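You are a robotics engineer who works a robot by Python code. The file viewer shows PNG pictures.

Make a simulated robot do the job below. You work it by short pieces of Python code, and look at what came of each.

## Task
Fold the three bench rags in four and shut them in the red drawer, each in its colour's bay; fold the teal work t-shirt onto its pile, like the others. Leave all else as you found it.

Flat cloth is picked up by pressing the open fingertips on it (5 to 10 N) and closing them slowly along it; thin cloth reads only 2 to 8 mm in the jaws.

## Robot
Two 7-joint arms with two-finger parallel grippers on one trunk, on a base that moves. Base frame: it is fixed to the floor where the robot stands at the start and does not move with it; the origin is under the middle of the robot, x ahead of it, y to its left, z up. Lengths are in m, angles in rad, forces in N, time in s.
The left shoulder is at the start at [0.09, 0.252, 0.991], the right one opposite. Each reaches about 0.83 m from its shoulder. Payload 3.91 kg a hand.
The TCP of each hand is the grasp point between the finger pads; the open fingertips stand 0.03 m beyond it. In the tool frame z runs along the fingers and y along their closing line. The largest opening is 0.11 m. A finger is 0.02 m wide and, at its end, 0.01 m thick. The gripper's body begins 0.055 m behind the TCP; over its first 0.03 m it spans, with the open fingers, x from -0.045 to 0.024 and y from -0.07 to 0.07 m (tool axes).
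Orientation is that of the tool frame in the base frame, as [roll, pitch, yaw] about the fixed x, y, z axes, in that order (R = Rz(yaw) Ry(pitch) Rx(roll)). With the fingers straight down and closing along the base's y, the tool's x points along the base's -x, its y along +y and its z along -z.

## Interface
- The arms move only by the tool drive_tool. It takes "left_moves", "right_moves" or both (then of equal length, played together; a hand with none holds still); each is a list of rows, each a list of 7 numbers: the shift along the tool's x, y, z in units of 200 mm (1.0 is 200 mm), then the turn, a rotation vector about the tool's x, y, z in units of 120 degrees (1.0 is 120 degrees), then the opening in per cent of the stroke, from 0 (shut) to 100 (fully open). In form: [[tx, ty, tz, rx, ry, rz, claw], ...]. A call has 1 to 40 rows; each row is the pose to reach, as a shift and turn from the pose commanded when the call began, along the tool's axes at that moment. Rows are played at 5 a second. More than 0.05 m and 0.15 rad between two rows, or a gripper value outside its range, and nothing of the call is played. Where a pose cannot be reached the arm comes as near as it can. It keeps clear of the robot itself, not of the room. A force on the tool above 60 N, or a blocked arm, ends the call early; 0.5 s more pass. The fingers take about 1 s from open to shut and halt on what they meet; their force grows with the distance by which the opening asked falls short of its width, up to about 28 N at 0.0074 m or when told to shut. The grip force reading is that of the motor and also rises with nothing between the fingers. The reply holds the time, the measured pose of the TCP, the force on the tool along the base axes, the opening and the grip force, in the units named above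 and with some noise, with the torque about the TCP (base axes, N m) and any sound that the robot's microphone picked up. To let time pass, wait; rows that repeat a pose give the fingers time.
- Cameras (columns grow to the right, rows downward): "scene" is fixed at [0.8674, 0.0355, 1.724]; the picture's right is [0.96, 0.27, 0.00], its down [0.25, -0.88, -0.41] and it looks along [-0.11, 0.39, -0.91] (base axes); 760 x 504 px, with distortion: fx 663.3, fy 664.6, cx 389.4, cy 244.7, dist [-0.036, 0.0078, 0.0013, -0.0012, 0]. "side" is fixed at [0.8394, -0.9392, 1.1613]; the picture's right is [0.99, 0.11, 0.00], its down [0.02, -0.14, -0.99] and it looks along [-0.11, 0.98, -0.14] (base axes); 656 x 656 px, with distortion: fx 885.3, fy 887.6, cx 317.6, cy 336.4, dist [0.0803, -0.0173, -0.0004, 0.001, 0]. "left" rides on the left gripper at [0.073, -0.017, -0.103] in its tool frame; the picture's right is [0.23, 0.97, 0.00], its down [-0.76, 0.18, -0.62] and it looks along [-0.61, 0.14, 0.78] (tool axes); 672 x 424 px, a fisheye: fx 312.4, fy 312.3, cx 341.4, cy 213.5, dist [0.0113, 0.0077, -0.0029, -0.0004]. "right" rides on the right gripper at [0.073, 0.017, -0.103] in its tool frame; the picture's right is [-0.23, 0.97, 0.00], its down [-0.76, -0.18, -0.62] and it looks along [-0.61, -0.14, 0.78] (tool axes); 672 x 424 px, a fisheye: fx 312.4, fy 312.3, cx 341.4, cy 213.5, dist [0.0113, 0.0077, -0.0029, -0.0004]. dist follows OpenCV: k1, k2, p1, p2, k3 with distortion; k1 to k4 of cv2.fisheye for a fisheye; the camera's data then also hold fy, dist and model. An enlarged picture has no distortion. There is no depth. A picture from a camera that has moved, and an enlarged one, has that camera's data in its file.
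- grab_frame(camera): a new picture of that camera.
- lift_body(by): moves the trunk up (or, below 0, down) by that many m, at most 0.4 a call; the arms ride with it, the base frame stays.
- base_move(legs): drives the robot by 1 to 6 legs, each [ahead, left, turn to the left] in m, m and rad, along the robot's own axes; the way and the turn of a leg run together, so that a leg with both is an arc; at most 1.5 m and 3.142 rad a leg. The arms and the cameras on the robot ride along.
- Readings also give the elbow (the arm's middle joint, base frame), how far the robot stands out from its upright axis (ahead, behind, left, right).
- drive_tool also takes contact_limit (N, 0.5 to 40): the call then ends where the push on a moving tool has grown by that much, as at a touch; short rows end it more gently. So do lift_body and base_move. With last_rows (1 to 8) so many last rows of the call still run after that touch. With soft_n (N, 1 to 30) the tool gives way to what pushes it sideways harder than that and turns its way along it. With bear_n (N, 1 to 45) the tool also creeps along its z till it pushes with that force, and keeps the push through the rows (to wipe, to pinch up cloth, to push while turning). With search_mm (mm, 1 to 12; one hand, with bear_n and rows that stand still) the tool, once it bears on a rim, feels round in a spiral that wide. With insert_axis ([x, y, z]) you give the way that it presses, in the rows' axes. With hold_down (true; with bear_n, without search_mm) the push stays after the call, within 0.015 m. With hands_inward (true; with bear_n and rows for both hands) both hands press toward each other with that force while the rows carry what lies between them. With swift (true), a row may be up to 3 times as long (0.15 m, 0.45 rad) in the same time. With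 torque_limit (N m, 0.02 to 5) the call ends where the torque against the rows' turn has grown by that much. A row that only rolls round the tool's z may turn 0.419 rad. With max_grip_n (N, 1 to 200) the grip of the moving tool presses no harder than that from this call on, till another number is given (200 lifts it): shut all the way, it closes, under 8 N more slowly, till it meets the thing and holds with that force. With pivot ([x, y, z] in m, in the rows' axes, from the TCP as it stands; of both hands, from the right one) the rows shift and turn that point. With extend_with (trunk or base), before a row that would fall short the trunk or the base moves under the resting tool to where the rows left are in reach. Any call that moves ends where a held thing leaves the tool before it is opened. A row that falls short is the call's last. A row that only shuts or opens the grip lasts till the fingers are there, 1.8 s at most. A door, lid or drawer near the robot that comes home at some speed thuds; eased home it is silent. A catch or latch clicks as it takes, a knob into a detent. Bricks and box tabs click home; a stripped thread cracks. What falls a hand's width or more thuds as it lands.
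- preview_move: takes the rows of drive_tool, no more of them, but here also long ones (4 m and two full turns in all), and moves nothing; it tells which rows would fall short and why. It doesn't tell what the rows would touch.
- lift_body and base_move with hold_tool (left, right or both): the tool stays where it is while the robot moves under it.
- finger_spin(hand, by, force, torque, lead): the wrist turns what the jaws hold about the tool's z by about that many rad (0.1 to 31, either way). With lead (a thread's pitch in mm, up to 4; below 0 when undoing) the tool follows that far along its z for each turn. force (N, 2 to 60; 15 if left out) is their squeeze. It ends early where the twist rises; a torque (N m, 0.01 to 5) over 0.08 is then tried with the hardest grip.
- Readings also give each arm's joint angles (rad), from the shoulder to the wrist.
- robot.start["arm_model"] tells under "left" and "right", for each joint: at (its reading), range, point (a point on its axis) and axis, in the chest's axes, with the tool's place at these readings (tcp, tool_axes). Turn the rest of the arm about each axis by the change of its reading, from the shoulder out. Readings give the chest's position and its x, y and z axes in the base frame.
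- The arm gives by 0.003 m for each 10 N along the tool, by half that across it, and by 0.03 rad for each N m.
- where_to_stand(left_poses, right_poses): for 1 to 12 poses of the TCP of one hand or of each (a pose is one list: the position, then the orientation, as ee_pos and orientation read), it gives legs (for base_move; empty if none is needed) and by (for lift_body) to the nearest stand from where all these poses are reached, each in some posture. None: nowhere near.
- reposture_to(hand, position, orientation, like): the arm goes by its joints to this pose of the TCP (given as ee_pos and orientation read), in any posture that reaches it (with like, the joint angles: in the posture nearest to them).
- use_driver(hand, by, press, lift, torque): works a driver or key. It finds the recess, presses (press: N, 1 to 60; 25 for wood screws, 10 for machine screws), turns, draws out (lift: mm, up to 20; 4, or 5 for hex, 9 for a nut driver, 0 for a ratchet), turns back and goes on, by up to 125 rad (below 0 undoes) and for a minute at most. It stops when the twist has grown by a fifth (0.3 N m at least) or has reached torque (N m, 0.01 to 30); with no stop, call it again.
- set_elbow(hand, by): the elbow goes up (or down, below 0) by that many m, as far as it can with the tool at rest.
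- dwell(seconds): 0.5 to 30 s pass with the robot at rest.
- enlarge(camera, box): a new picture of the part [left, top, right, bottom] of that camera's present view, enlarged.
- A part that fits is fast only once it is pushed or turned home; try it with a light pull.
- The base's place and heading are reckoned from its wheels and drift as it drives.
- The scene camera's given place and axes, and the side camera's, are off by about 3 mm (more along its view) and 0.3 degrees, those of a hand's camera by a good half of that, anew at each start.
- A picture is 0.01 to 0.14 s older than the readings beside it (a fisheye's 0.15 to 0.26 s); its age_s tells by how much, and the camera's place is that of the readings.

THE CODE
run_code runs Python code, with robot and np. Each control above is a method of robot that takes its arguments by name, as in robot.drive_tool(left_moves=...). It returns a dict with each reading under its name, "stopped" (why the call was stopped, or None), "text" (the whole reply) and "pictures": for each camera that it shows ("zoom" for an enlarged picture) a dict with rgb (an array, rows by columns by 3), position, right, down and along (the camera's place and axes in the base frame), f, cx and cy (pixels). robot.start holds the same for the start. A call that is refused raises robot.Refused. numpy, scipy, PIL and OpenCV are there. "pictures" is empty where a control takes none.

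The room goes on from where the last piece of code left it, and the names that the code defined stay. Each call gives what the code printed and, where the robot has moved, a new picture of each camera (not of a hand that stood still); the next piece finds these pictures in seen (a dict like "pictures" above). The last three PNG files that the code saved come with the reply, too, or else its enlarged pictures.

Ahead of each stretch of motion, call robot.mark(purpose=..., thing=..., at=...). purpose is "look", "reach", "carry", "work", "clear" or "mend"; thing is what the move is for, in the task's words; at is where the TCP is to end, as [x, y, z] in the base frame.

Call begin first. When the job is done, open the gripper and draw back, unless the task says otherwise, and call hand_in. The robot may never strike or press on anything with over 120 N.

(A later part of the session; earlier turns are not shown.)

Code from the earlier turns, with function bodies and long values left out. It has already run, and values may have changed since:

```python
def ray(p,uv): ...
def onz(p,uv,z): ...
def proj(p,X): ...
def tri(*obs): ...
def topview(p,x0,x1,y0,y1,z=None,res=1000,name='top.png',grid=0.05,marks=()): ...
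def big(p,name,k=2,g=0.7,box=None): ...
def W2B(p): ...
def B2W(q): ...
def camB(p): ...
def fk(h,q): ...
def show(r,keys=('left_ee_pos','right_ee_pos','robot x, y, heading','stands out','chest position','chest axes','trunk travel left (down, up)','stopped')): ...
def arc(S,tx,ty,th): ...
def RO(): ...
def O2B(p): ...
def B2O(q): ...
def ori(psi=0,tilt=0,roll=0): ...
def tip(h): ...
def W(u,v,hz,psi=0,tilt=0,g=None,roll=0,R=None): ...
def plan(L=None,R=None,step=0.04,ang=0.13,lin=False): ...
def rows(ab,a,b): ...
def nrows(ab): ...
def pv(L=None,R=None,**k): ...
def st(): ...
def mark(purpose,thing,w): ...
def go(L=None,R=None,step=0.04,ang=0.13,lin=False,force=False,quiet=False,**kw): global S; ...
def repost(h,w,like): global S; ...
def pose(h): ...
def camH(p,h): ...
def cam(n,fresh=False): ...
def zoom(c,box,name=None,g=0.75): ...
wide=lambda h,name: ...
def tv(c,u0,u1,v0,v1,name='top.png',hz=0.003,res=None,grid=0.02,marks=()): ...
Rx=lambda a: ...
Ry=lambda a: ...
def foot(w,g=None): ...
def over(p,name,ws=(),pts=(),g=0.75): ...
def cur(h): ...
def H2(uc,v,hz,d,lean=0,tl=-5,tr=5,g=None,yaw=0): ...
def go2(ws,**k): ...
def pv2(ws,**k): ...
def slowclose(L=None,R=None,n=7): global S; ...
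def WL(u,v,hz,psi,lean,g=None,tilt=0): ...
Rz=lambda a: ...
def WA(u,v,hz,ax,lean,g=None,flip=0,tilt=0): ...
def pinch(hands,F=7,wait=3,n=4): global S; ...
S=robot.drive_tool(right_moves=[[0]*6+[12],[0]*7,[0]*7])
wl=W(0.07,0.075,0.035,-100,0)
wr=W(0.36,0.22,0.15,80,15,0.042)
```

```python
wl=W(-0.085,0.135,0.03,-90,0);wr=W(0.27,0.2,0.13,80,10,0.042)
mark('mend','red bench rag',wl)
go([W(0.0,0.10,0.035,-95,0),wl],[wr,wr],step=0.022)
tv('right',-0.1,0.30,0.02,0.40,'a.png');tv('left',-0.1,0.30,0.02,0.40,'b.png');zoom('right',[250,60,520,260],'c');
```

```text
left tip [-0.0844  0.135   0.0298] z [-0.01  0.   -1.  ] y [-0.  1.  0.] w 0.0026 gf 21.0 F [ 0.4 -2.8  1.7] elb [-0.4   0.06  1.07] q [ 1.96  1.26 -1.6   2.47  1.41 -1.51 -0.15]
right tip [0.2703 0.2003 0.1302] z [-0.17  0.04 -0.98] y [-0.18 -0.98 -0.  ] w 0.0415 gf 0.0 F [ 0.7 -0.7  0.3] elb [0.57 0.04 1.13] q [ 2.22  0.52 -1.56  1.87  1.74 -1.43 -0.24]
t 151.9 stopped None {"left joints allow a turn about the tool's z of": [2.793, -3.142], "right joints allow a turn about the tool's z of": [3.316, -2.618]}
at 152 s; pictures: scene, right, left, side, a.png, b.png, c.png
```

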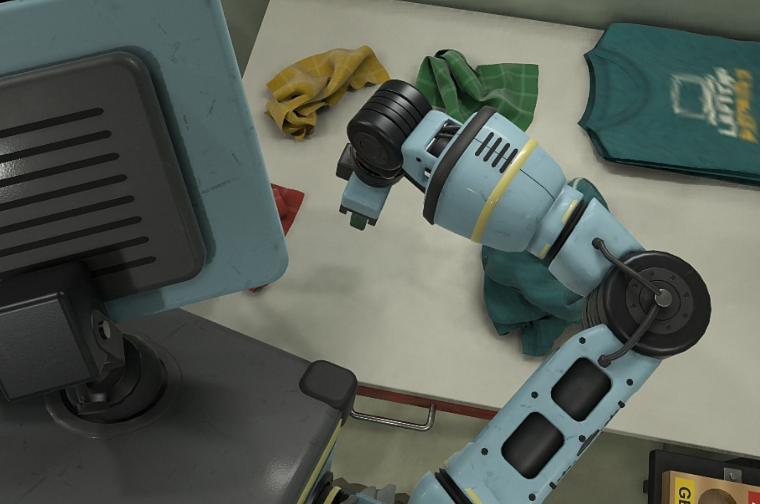

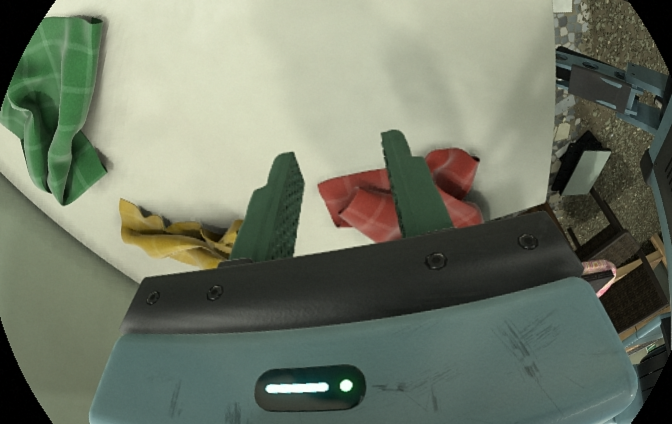

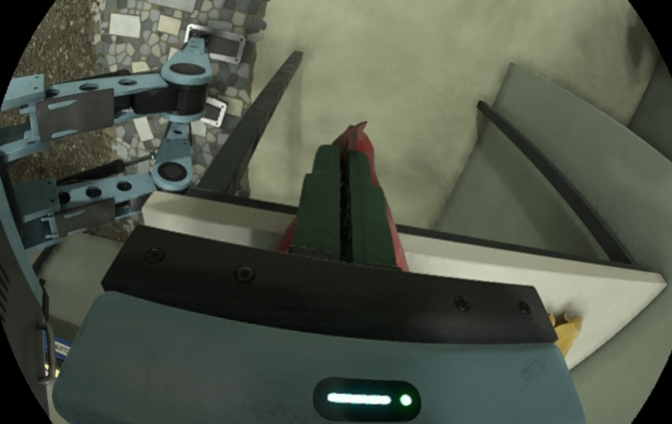

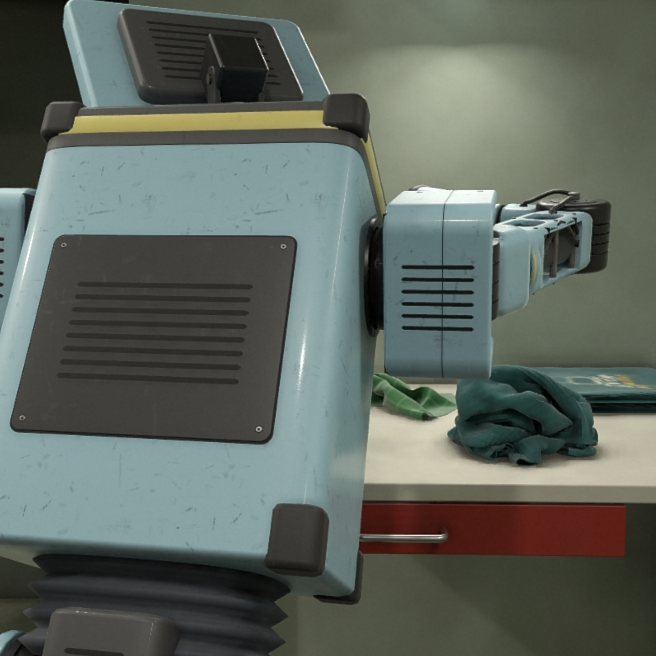

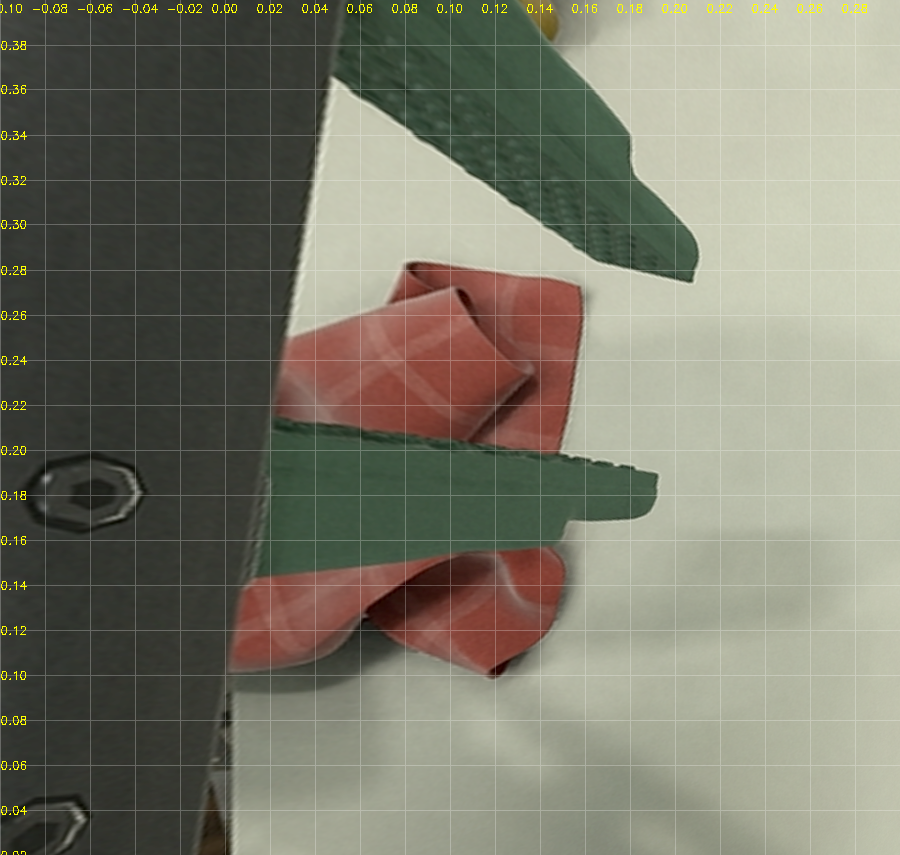

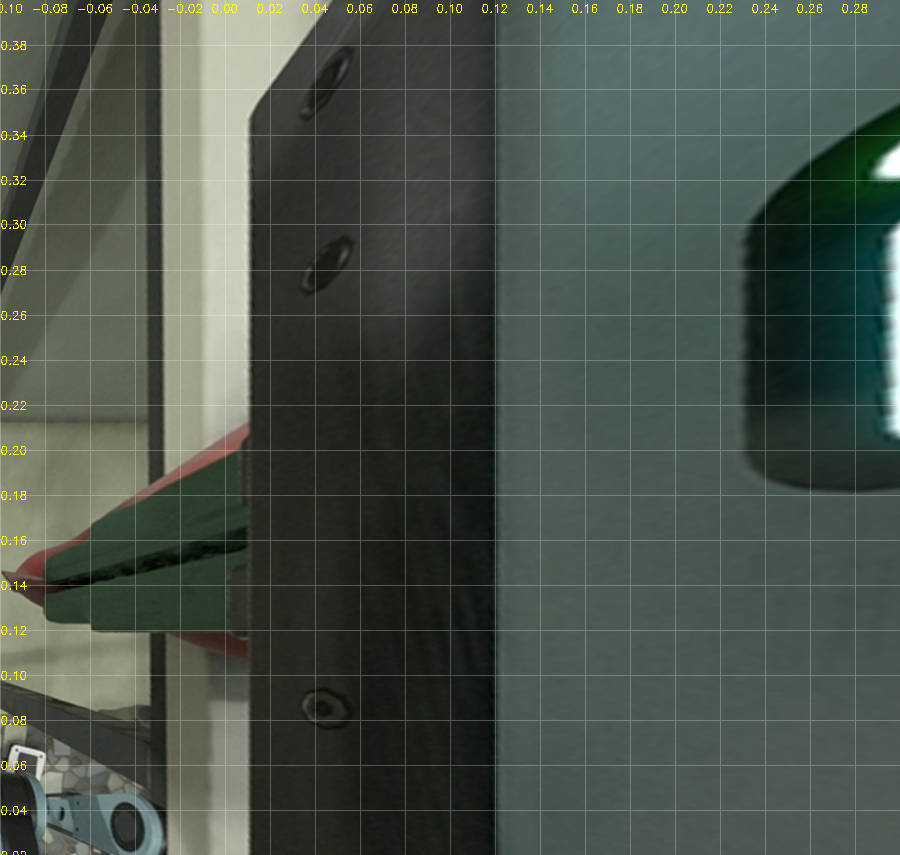

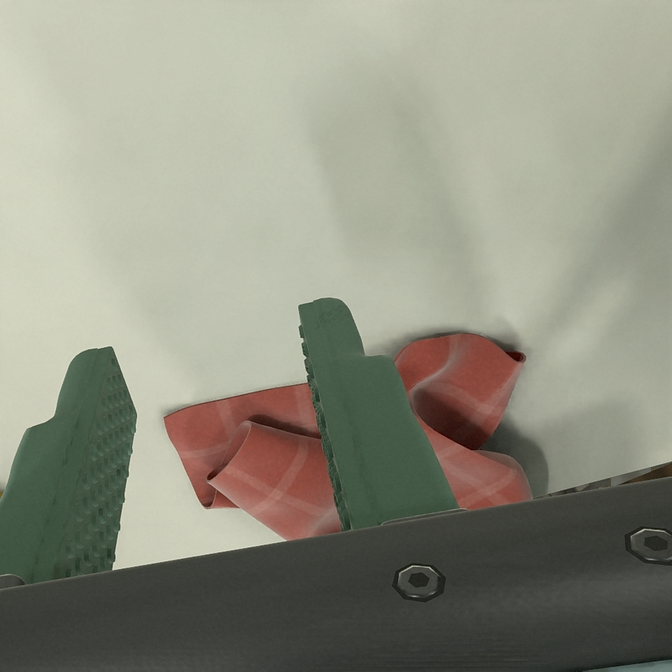

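```python
wr=W(0.125,0.125,0.06,-15,0,0.042)
mark('mend','red bench rag',wr)
go(None,[wr])
zoom('right',[200,20,480,270],'a');tv('right',0.02,0.2,0.06,0.24,'b.png');
```

```text
left tip [-0.0844  0.1351  0.03  ] z [-0.01  0.   -1.  ] y [-0.  1.  0.] w 0.0026 gf 20.2 F [ 0.6 -2.4  1.7] elb [-0.39  0.06  1.07] q [ 1.98  1.26 -1.62  2.47  1.42 -1.5  -0.15]
right tip [0.1257 0.1243 0.0594] z [ 0. -0. -1.] y [-0.97  0.25 -0.  ] w 0.0415 gf 0.1 F [ 0.1 -0.   0.1] elb [0.42 0.1  1.13] q [ 2.24  0.03 -1.74  1.84  1.67 -1.38  1.84]
t 155.2 stopped None {"right joints allow a turn about the tool's z of": [1.222, -4.712]}
at 155 s; pictures: scene, right, side, a.png, b.png
```

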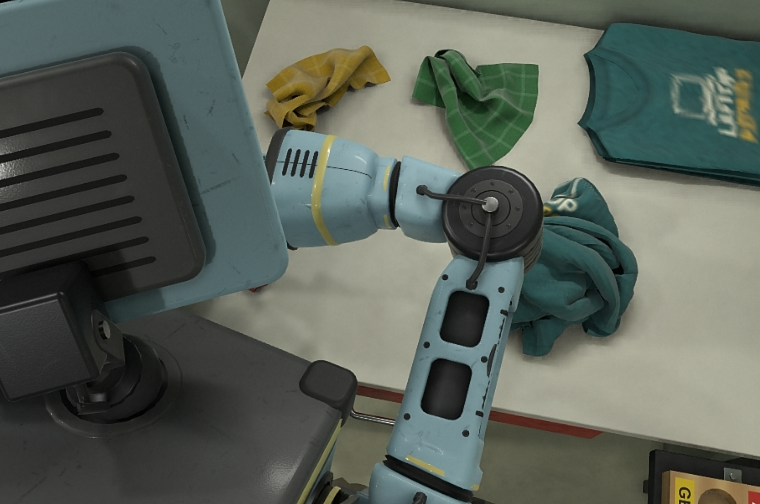

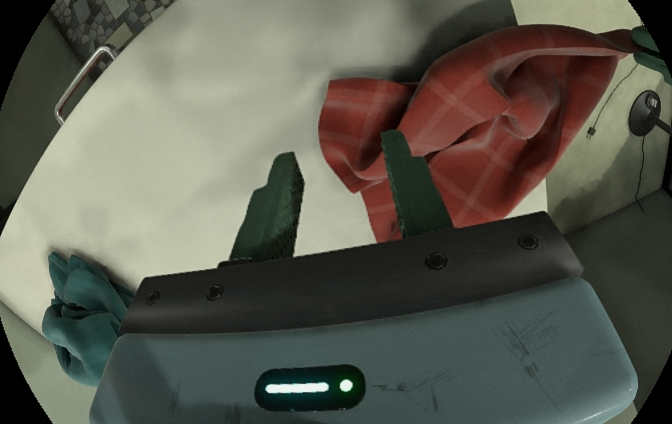

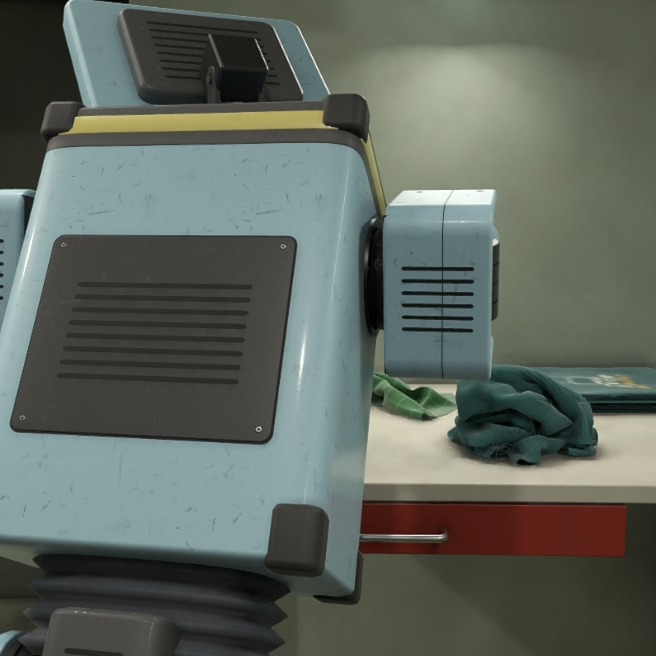

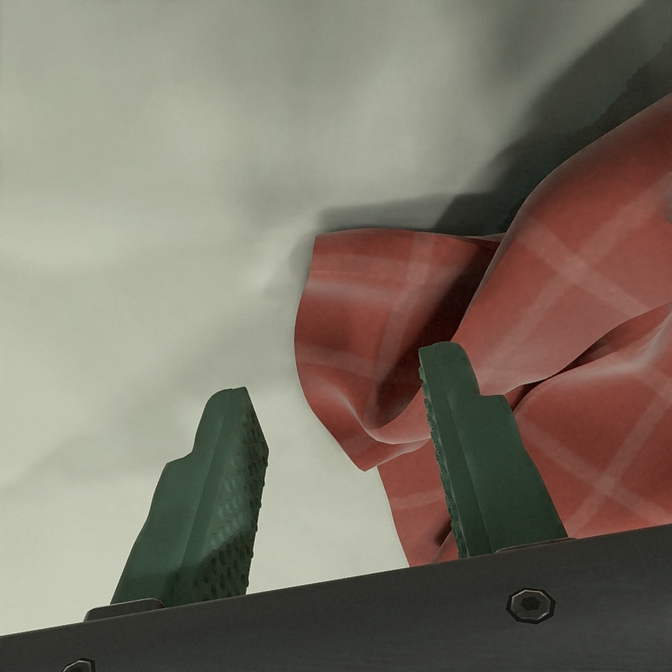

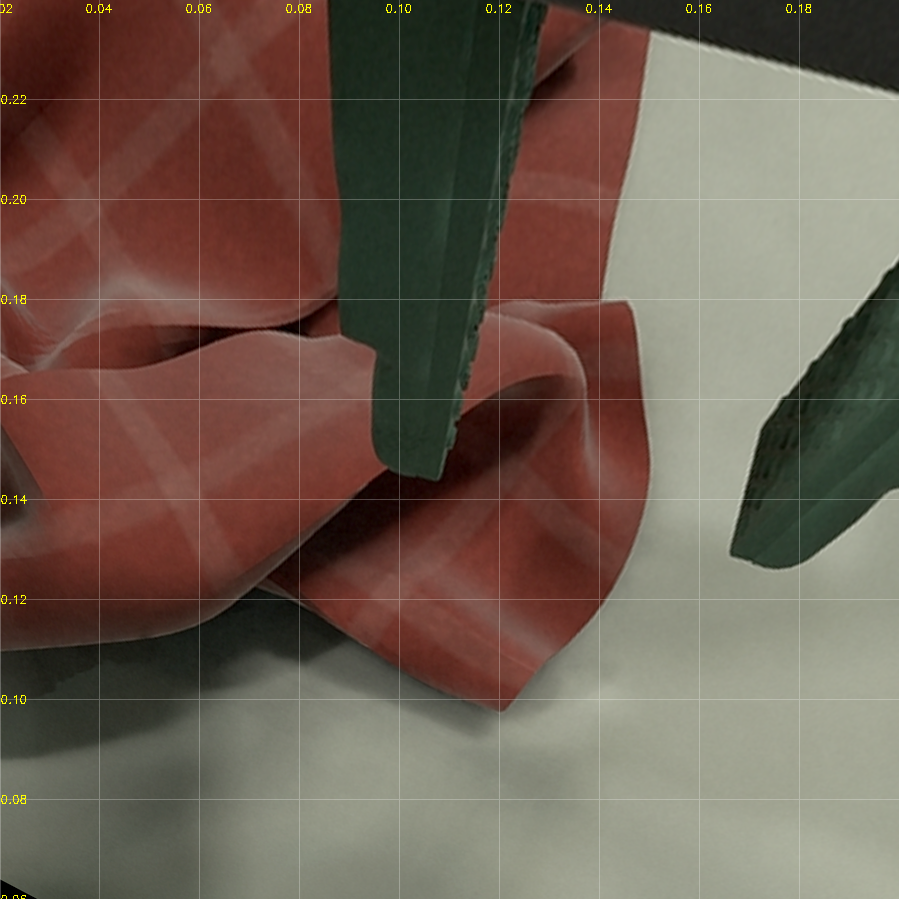

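```python
wr=W(0.115,0.122,0.005,61,0,0.042)
mark('mend','red bench rag',wr)
go(None,[W(0.116,0.121,0.035,61,0,0.042),wr],step=[0.03,0.018],quiet=True)
pinch(['right'],F=7)
zoom('right',[220,40,460,260],'c')
if S['right_finger_force']>10 and S['right_width']>0.001:
    ws=[(W(-0.05,0.16,0.09,-90,0),W(0.15,0.15,0.08,75,0)),H2(0.10,0.23,0.19,0.225,18,0,0),H2(0.115,0.30,0.29,0.24,35,0,0)]
    go2(ws,step=0.03)
    zoom('left',[100,10,440,280],'a');zoom('right',[240,10,580,280],'b');
```

```text
left tip [-0.0846  0.1348  0.03  ] z [-0.01  0.   -1.  ] y [-0.  1.  0.] w 0.0026 gf 21.4 F [ 0.7 -2.2  1.8] elb [-0.39  0.06  1.08] q [ 1.98  1.26 -1.62  2.47  1.41 -1.5  -0.15]
right tip [0.1148 0.1217 0.0036] z [-0.  0. -1.] y [-0.49 -0.87 -0.  ] w 0.0087 gf 23.5 F [ 1.  -0.8  7.9] elb [0.41 0.1  1.09] q [ 2.12 -0.01 -1.8   1.81  1.54 -1.34  0.55]
t 161.2 stopped None {'left_mean force': [0.97, -2.02, 1.72], 'right_mean force': [0.91, 0.27, 6.29], "right joints allow a turn about the tool's z of": [2.443, -3.491]}
left tip [-0.006   0.3009  0.2905] z [-0.    0.57 -0.82] y [-0.    0.82  0.57] w 0.0026 gf 20.8 F [ 1.  -2.4  1.6] elb [-0.31  0.13  1.18] q [ 2.45  0.89 -1.39  2.12  1.39 -1.75 -0.19]
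right tip [0.2348 0.3005 0.287 ] z [ 0.    0.57 -0.82] y [ 0.   -0.82 -0.57] w 0.0078 gf 21.1 F [ 0.4 -0.7  0.3] elb [0.51 0.05 1.23] q [ 2.53  0.31 -1.56  1.73  1.43 -1.45 -0.33]
t 164.1 stopped None {"left joints allow a turn about the tool's z of": [2.793, -3.142], "right joints allow a turn about the tool's z of": [3.316, -2.618]}
at 166 s; pictures: scene, right, left, side, c.png, a.png, b.png
```

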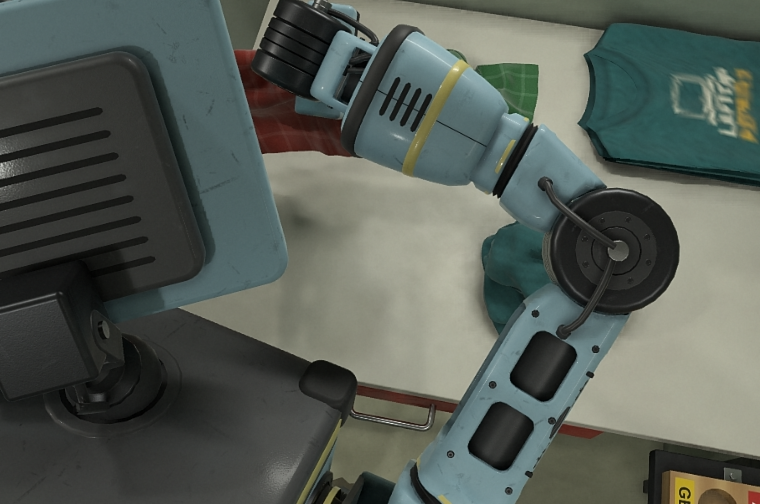

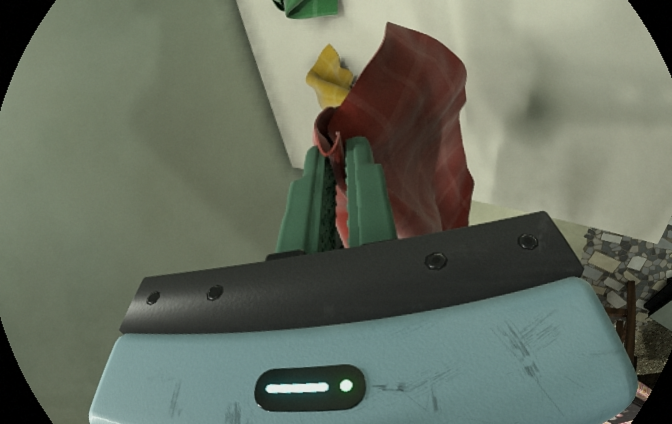

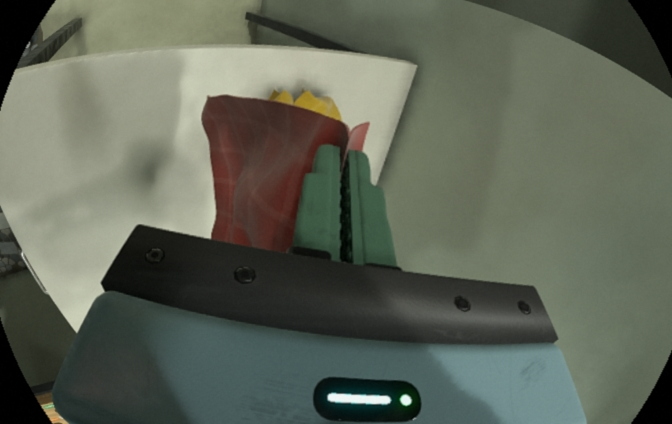

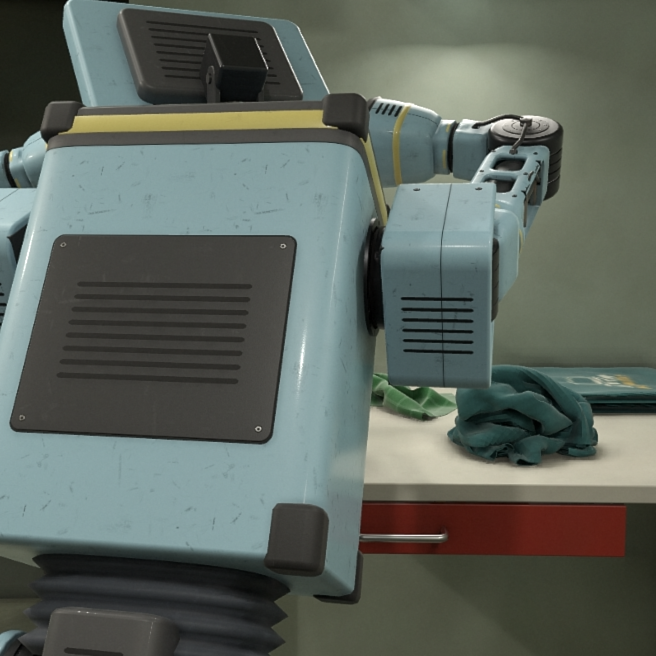

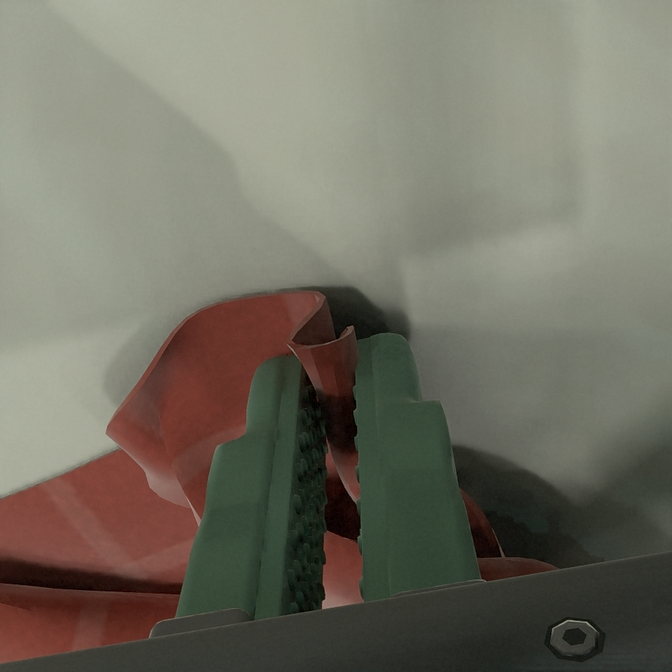

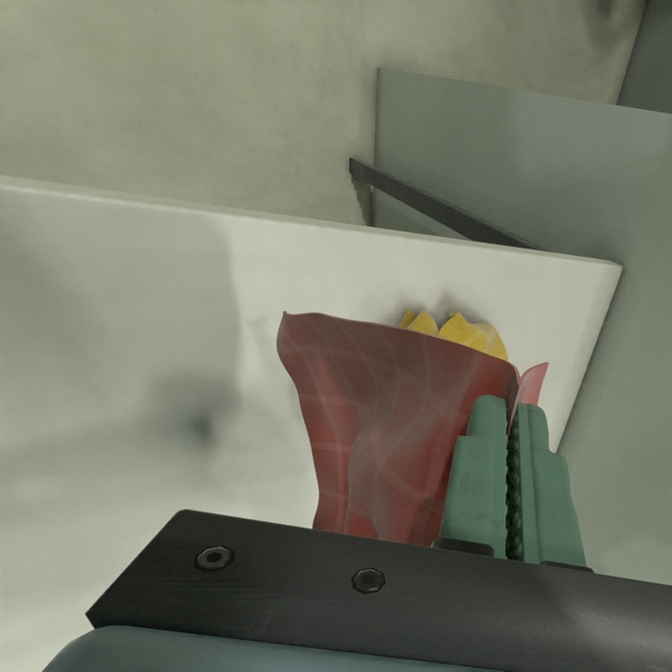

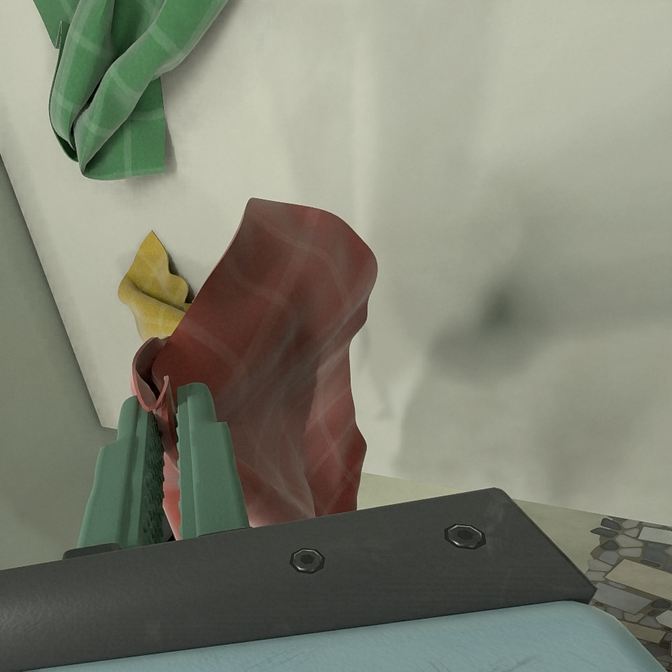

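```python
ws=[H2(0.11,0.29,0.245,0.247,28,0,0),H2(0.11,0.215,0.175,0.247,14,0,0),H2(0.11,0.135,0.11,0.247,0,0,0)]
mark('work','red bench rag',ws[-1][0])
go2(ws,step=0.02)
tv('left',-0.08,0.32,0.05,0.40,'a.png');tv('right',-0.08,0.32,0.05,0.40,'b.png');zoom('right',[120,20,440,280],'c');
```

```text
left tip [-0.0135  0.1337  0.1102] z [-0. -0. -1.] y [-0.  1. -0.] w 0.0026 gf 20.3 F [ 0.3 -2.1  1.5] elb [-0.33  0.13  1.11] q [ 2.14  0.99 -1.48  2.42  1.69 -1.64  0.07]
right tip [0.2335 0.1354 0.1096] z [ 0.  0. -1.] y [-0. -1. -0.] w 0.0078 gf 20.2 F [ 0.5 -0.6  0.6] elb [0.53 0.06 1.15] q [ 2.28  0.37 -1.65  2.02  1.71 -1.49 -0.13]
t 170.6 stopped None {"left joints allow a turn about the tool's z of": [2.967, -2.967], "right joints allow a turn about the tool's z of": [3.491, -2.793]}
at 171 s; pictures: scene, right, left, side, a.png, b.png, c.png
```

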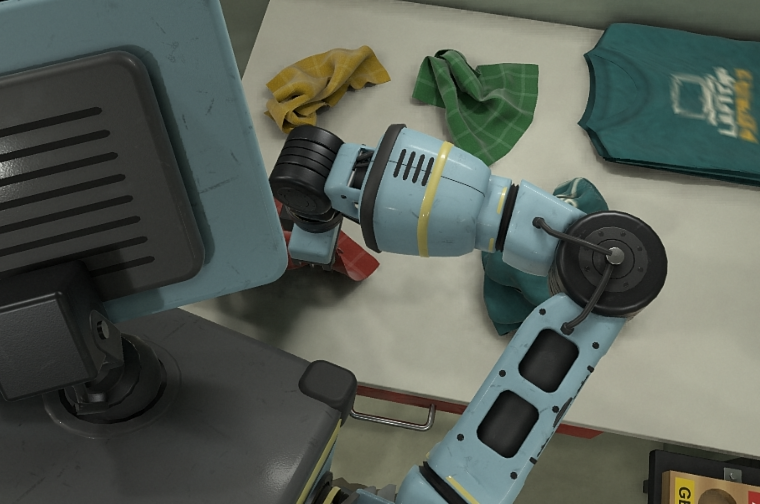

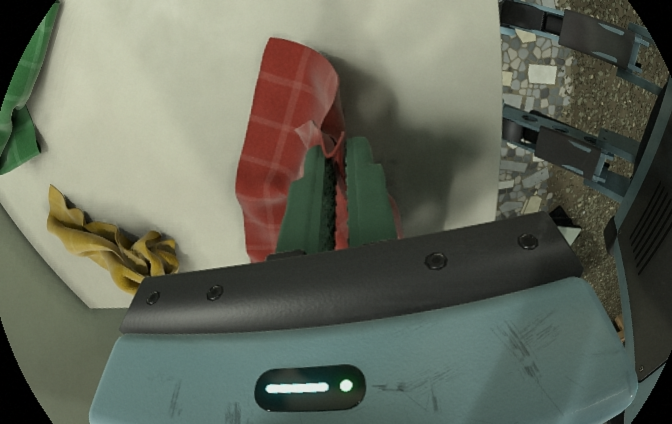

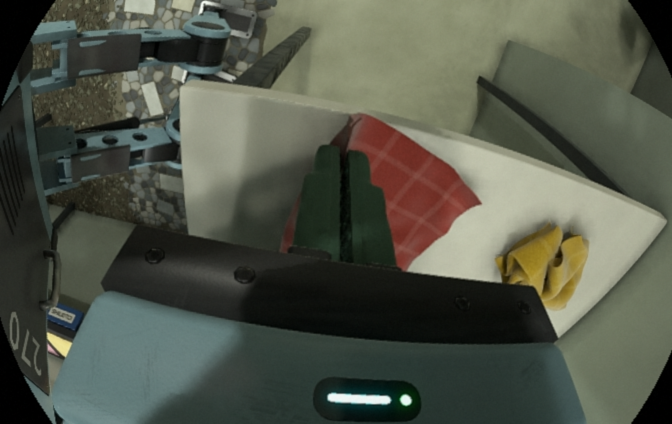

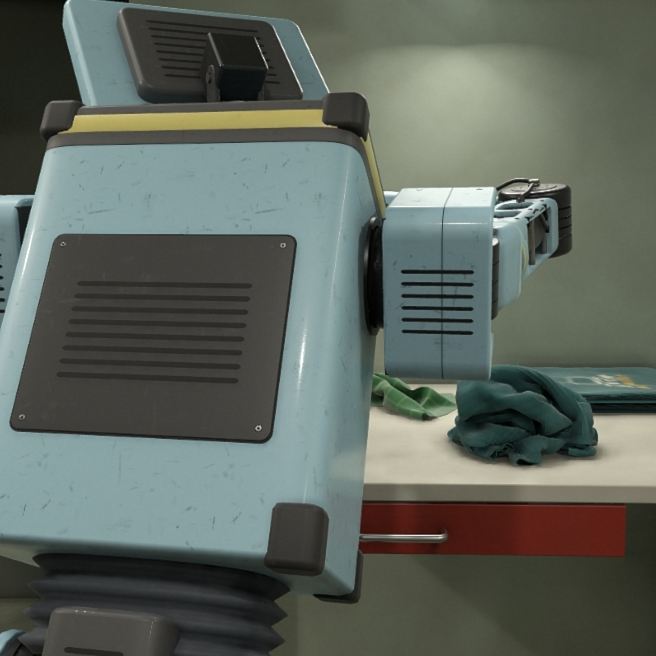

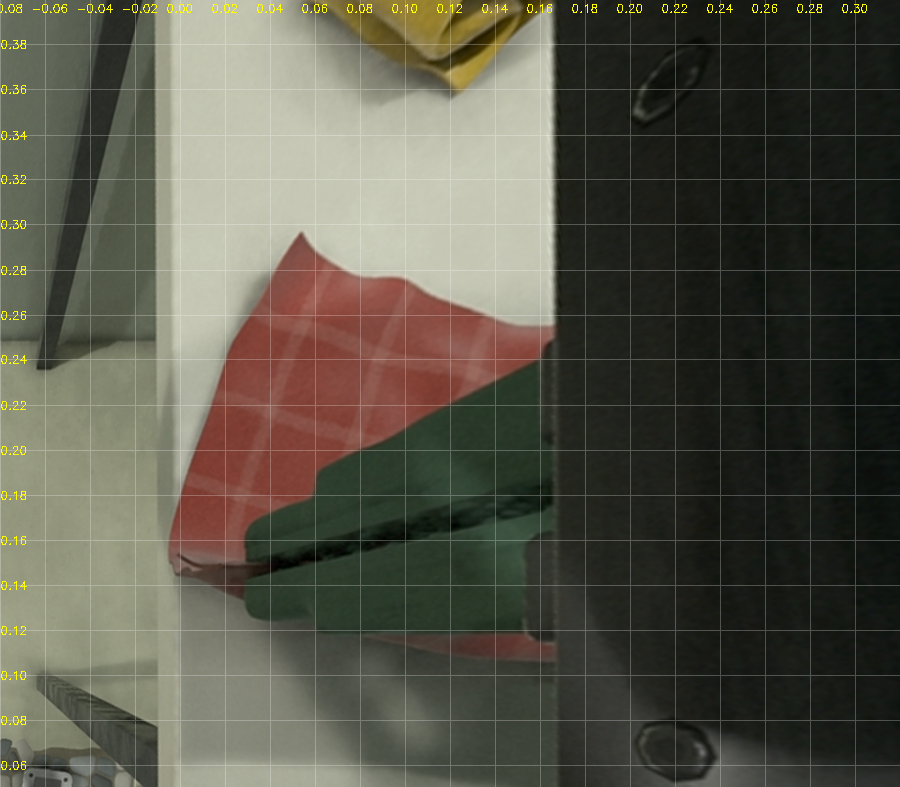

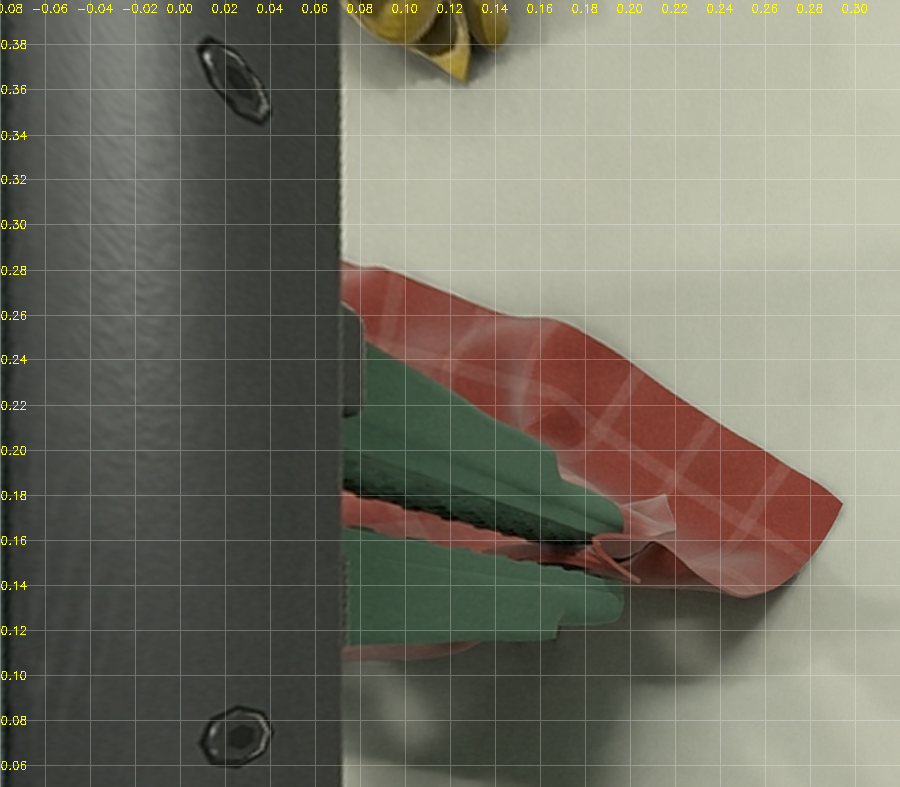

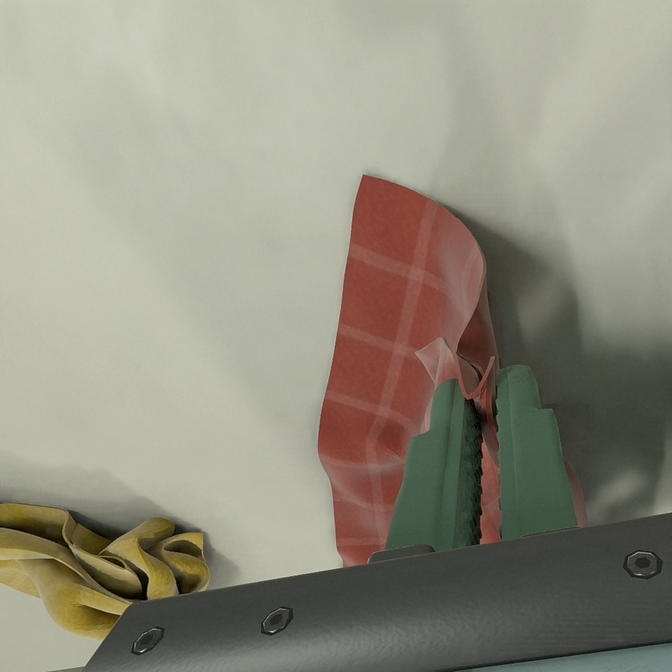

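```python
mark('mend','red bench rag',W(0.24,0.215,0.012,90,0))
go([W(-0.005,0.19,0.085,-90,0),W(0.0,0.235,0.035,-90,0)],[W(0.237,0.18,0.075,90,0),W(0.243,0.215,0.012,90,0)],step=0.02,quiet=True)
go(None,[W(0.243,0.215,0.014,90,0,0.04),W(0.25,0.215,0.05,90,0,0.042),W(0.28,0.2,0.12,85,10)],step=[0.001,0.02,0.03])
tv('right',-0.02,0.34,0.03,0.36,'b.png');zoom('right',[200,20,520,280],'c');
```

```text
left tip [0.0008 0.2354 0.0345] z [ 0.01 -0.   -1.  ] y [-0.  1. -0.] w 0.0026 gf 20.9 F [ 0.6 -2.5  1.9] elb [-0.31  0.15  1.07] q [ 2.    0.89 -1.58  2.06  1.48 -1.52 -0.2 ]
right tip [0.2799 0.1989 0.12  ] z [-0.18  0.02 -0.98] y [-0.09 -1.    0.  ] w 0.0412 gf 0.1 F [ 1.  -0.4  0.7] elb [0.58 0.03 1.13] q [ 2.23  0.55 -1.61  1.87  1.75 -1.4  -0.37]
t 174.8 stopped None {"right joints allow a turn about the tool's z of": [3.84, -2.618]}
at 175 s; pictures: scene, right, left, side, b.png, c.png
```

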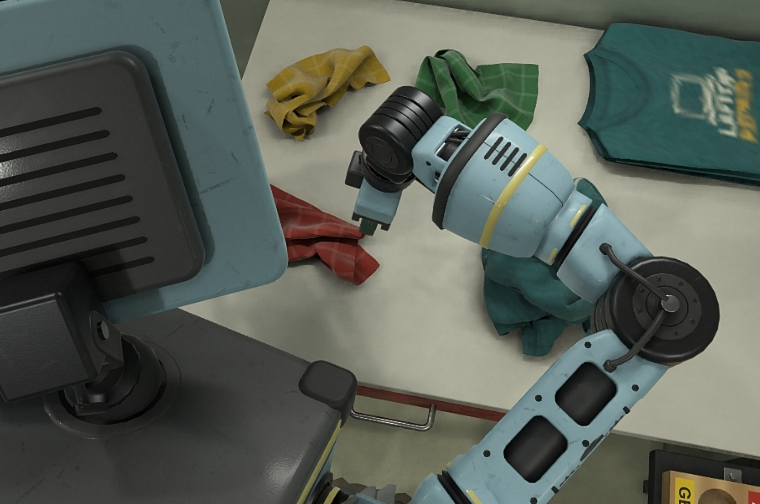

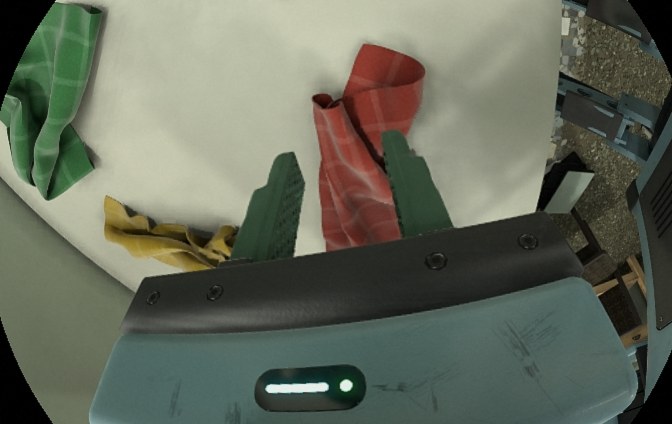

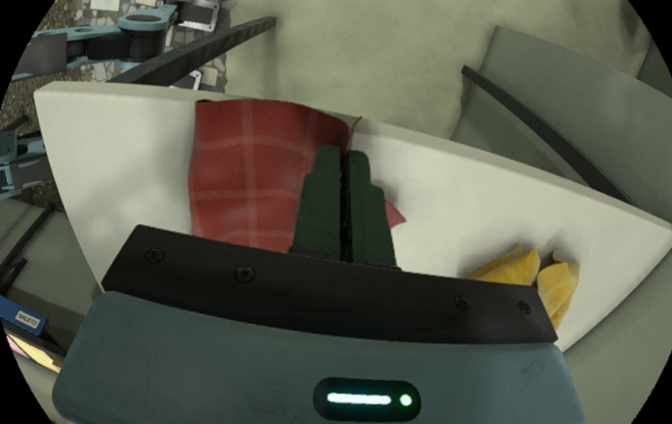

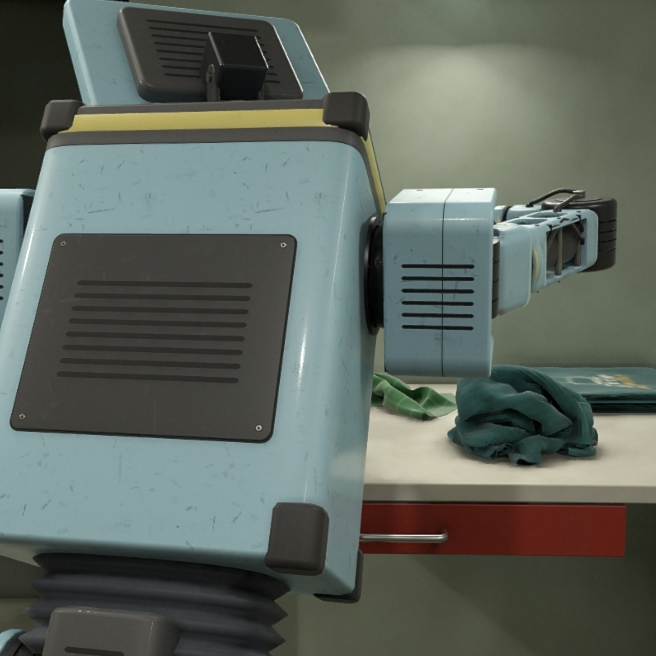

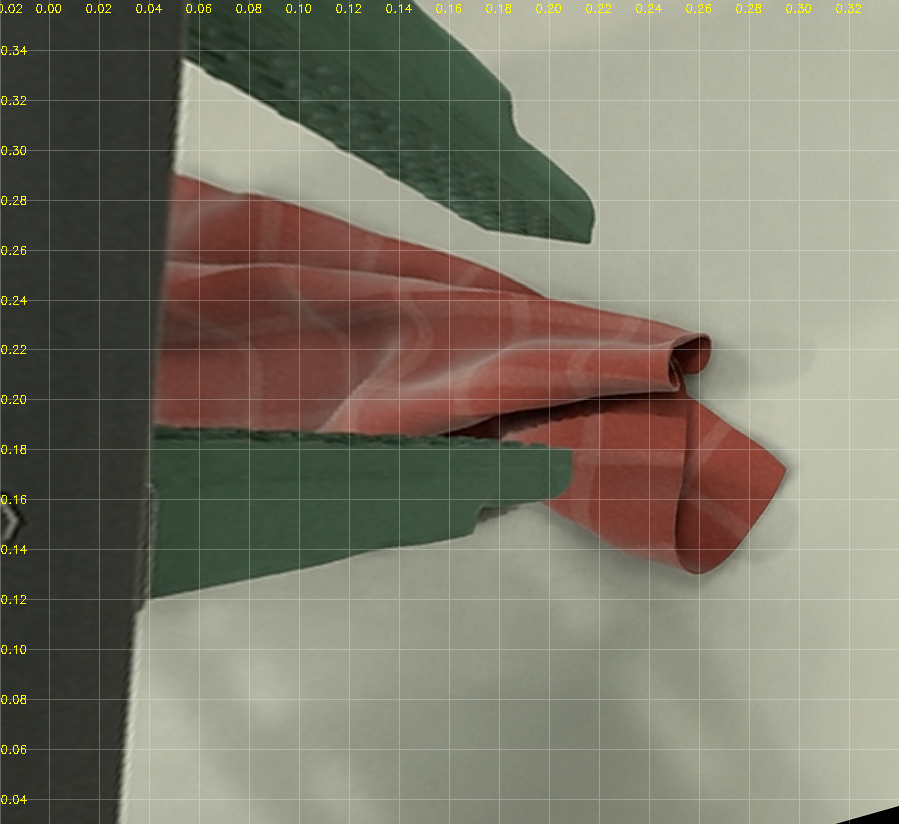

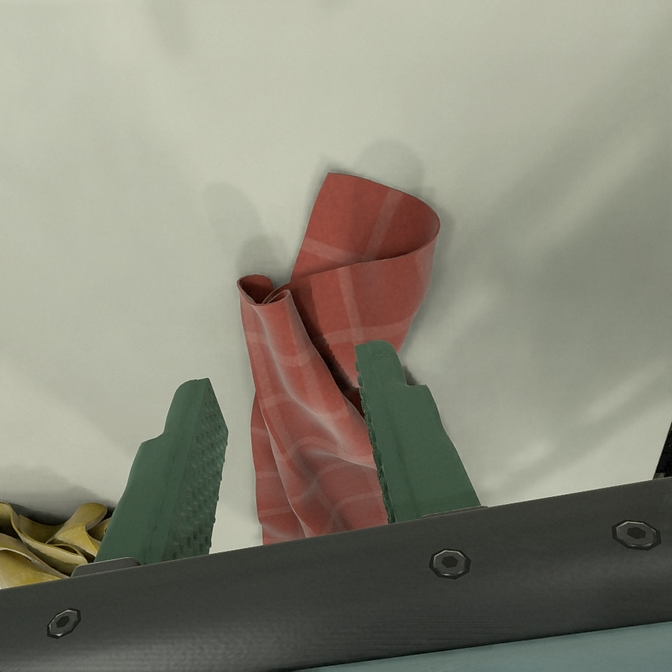

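```python
st()
mark('mend','red bench rag',W(-0.01,0.085,0.02,-90,0))
go([W(-0.02,0.18,0.075,-90,0),W(-0.02,0.12,0.06,-90,0),W(-0.005,0.085,0.02,-90,0)],None,step=0.022)
tv('right',-0.02,0.34,0.03,0.36,'b.png');zoom('right',[200,20,520,280],'c');
```

```text
left tip [0.0008 0.2354 0.0345] z [ 0.01 -0.   -1.  ] y [-0.  1. -0.] w 0.0026 gf 20.9 F [ 0.6 -2.5  1.9] elb [-0.31  0.15  1.07] q [ 2.    0.89 -1.58  2.06  1.48 -1.52 -0.2 ]
right tip [0.2799 0.1989 0.12  ] z [-0.18  0.02 -0.98] y [-0.09 -1.    0.  ] w 0.0412 gf 0.1 F [ 1.  -0.4  0.7] elb [0.58 0.03 1.13] q [ 2.23  0.55 -1.61  1.87  1.75 -1.4  -0.37]
t 174.8 stopped None {"right joints allow a turn about the tool's z of": [3.84, -2.618]}
PREVIEW left hand would fall short: row 8, 9 (row 8: joint 4 at its end (1 is at the shoulder); short by 0.022 m and 0.0 rad; the last pose is in reach with the trunk moved by 0.05 m; with extend_with the robot looks for a place from which the rows are in reach)
Traceback (most recent call last):
  File "code67", line 4, in <module>
    go([W(-0.02,0.18,0.075,-90,0),W(-0.02,0.12,0.06,-90,0),W(-0.005,0.085,0.02,-90,0)],None,step=0.022)
    ~~^^^^^^^^^^^^^^^^^^^^^^^^^^^^^^^^^^^^^^^^^^^^^^^^^^^^^^^^^^^^^^^^^^^^^^^^^^^^^^^^^^^^^^^^^^^^^^^^^
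  File "code15", line 9, in go
    if not force: raise RuntimeError('not in reach')
                  ^^^^^^^^^^^^^^^^^^^^^^^^^^^^^^^^^^
RuntimeError: not in reach
at 175 s; pictures: scene, side
```

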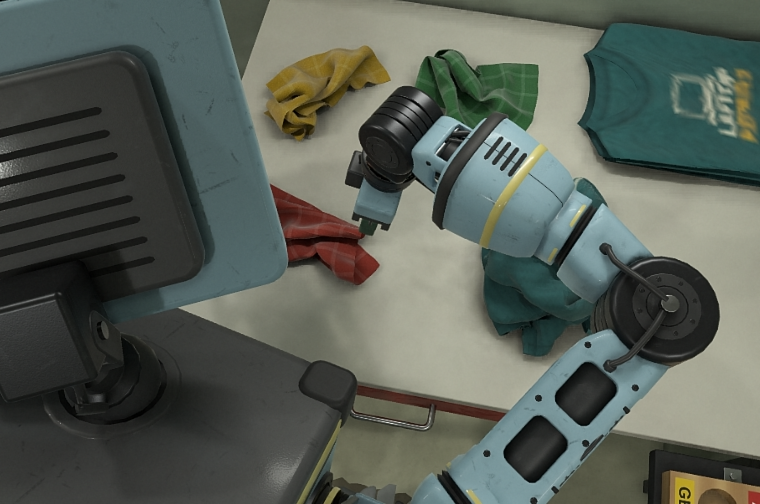

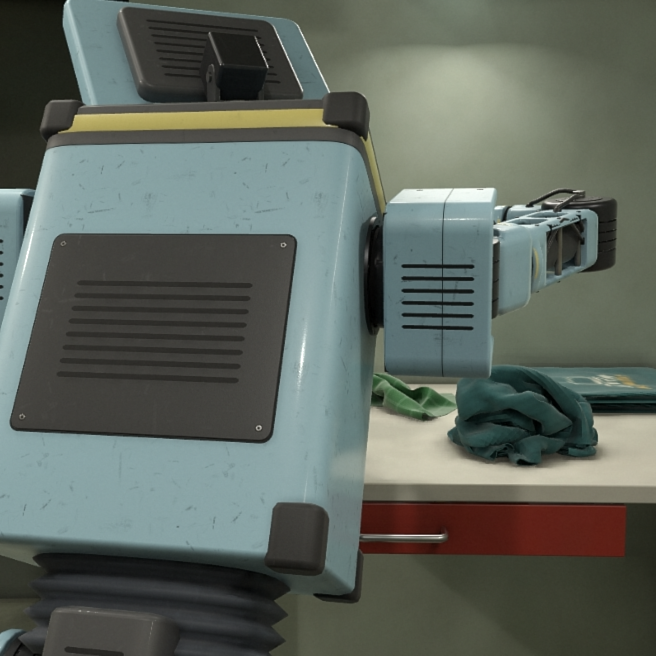

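```python
mark('mend','red bench rag',WL(-0.005,0.085,0.02,-90,-20))
go([WL(-0.02,0.18,0.075,-90,-5),WL(-0.02,0.12,0.06,-90,-14),WL(-0.005,0.085,0.02,-90,-20)],None,step=0.022)
tv('right',-0.02,0.34,0.03,0.36,'b.png');zoom('right',[200,20,520,280],'c');
```

```text
left tip [-0.005   0.085   0.0197] z [-0.   -0.34 -0.94] y [ 0.    0.94 -0.34] w 0.0026 gf 20.3 F [-0.  -1.8  1.3] elb [-0.32  0.13  1.05] q [ 1.93  0.95 -1.62  2.31  1.71 -1.5  -0.02]
right tip [0.28   0.1998 0.1197] z [-0.18  0.01 -0.98] y [-0.09 -1.    0.  ] w 0.0412 gf 0.0 F [ 0.7 -0.8  0.4] elb [0.58 0.03 1.13] q [ 2.23  0.54 -1.61  1.86  1.76 -1.4  -0.37]
t 177.0 stopped None {"left joints allow a turn about the tool's z of": [2.967, -2.967]}
at 177 s; pictures: scene, left, side, b.png, c.png
```

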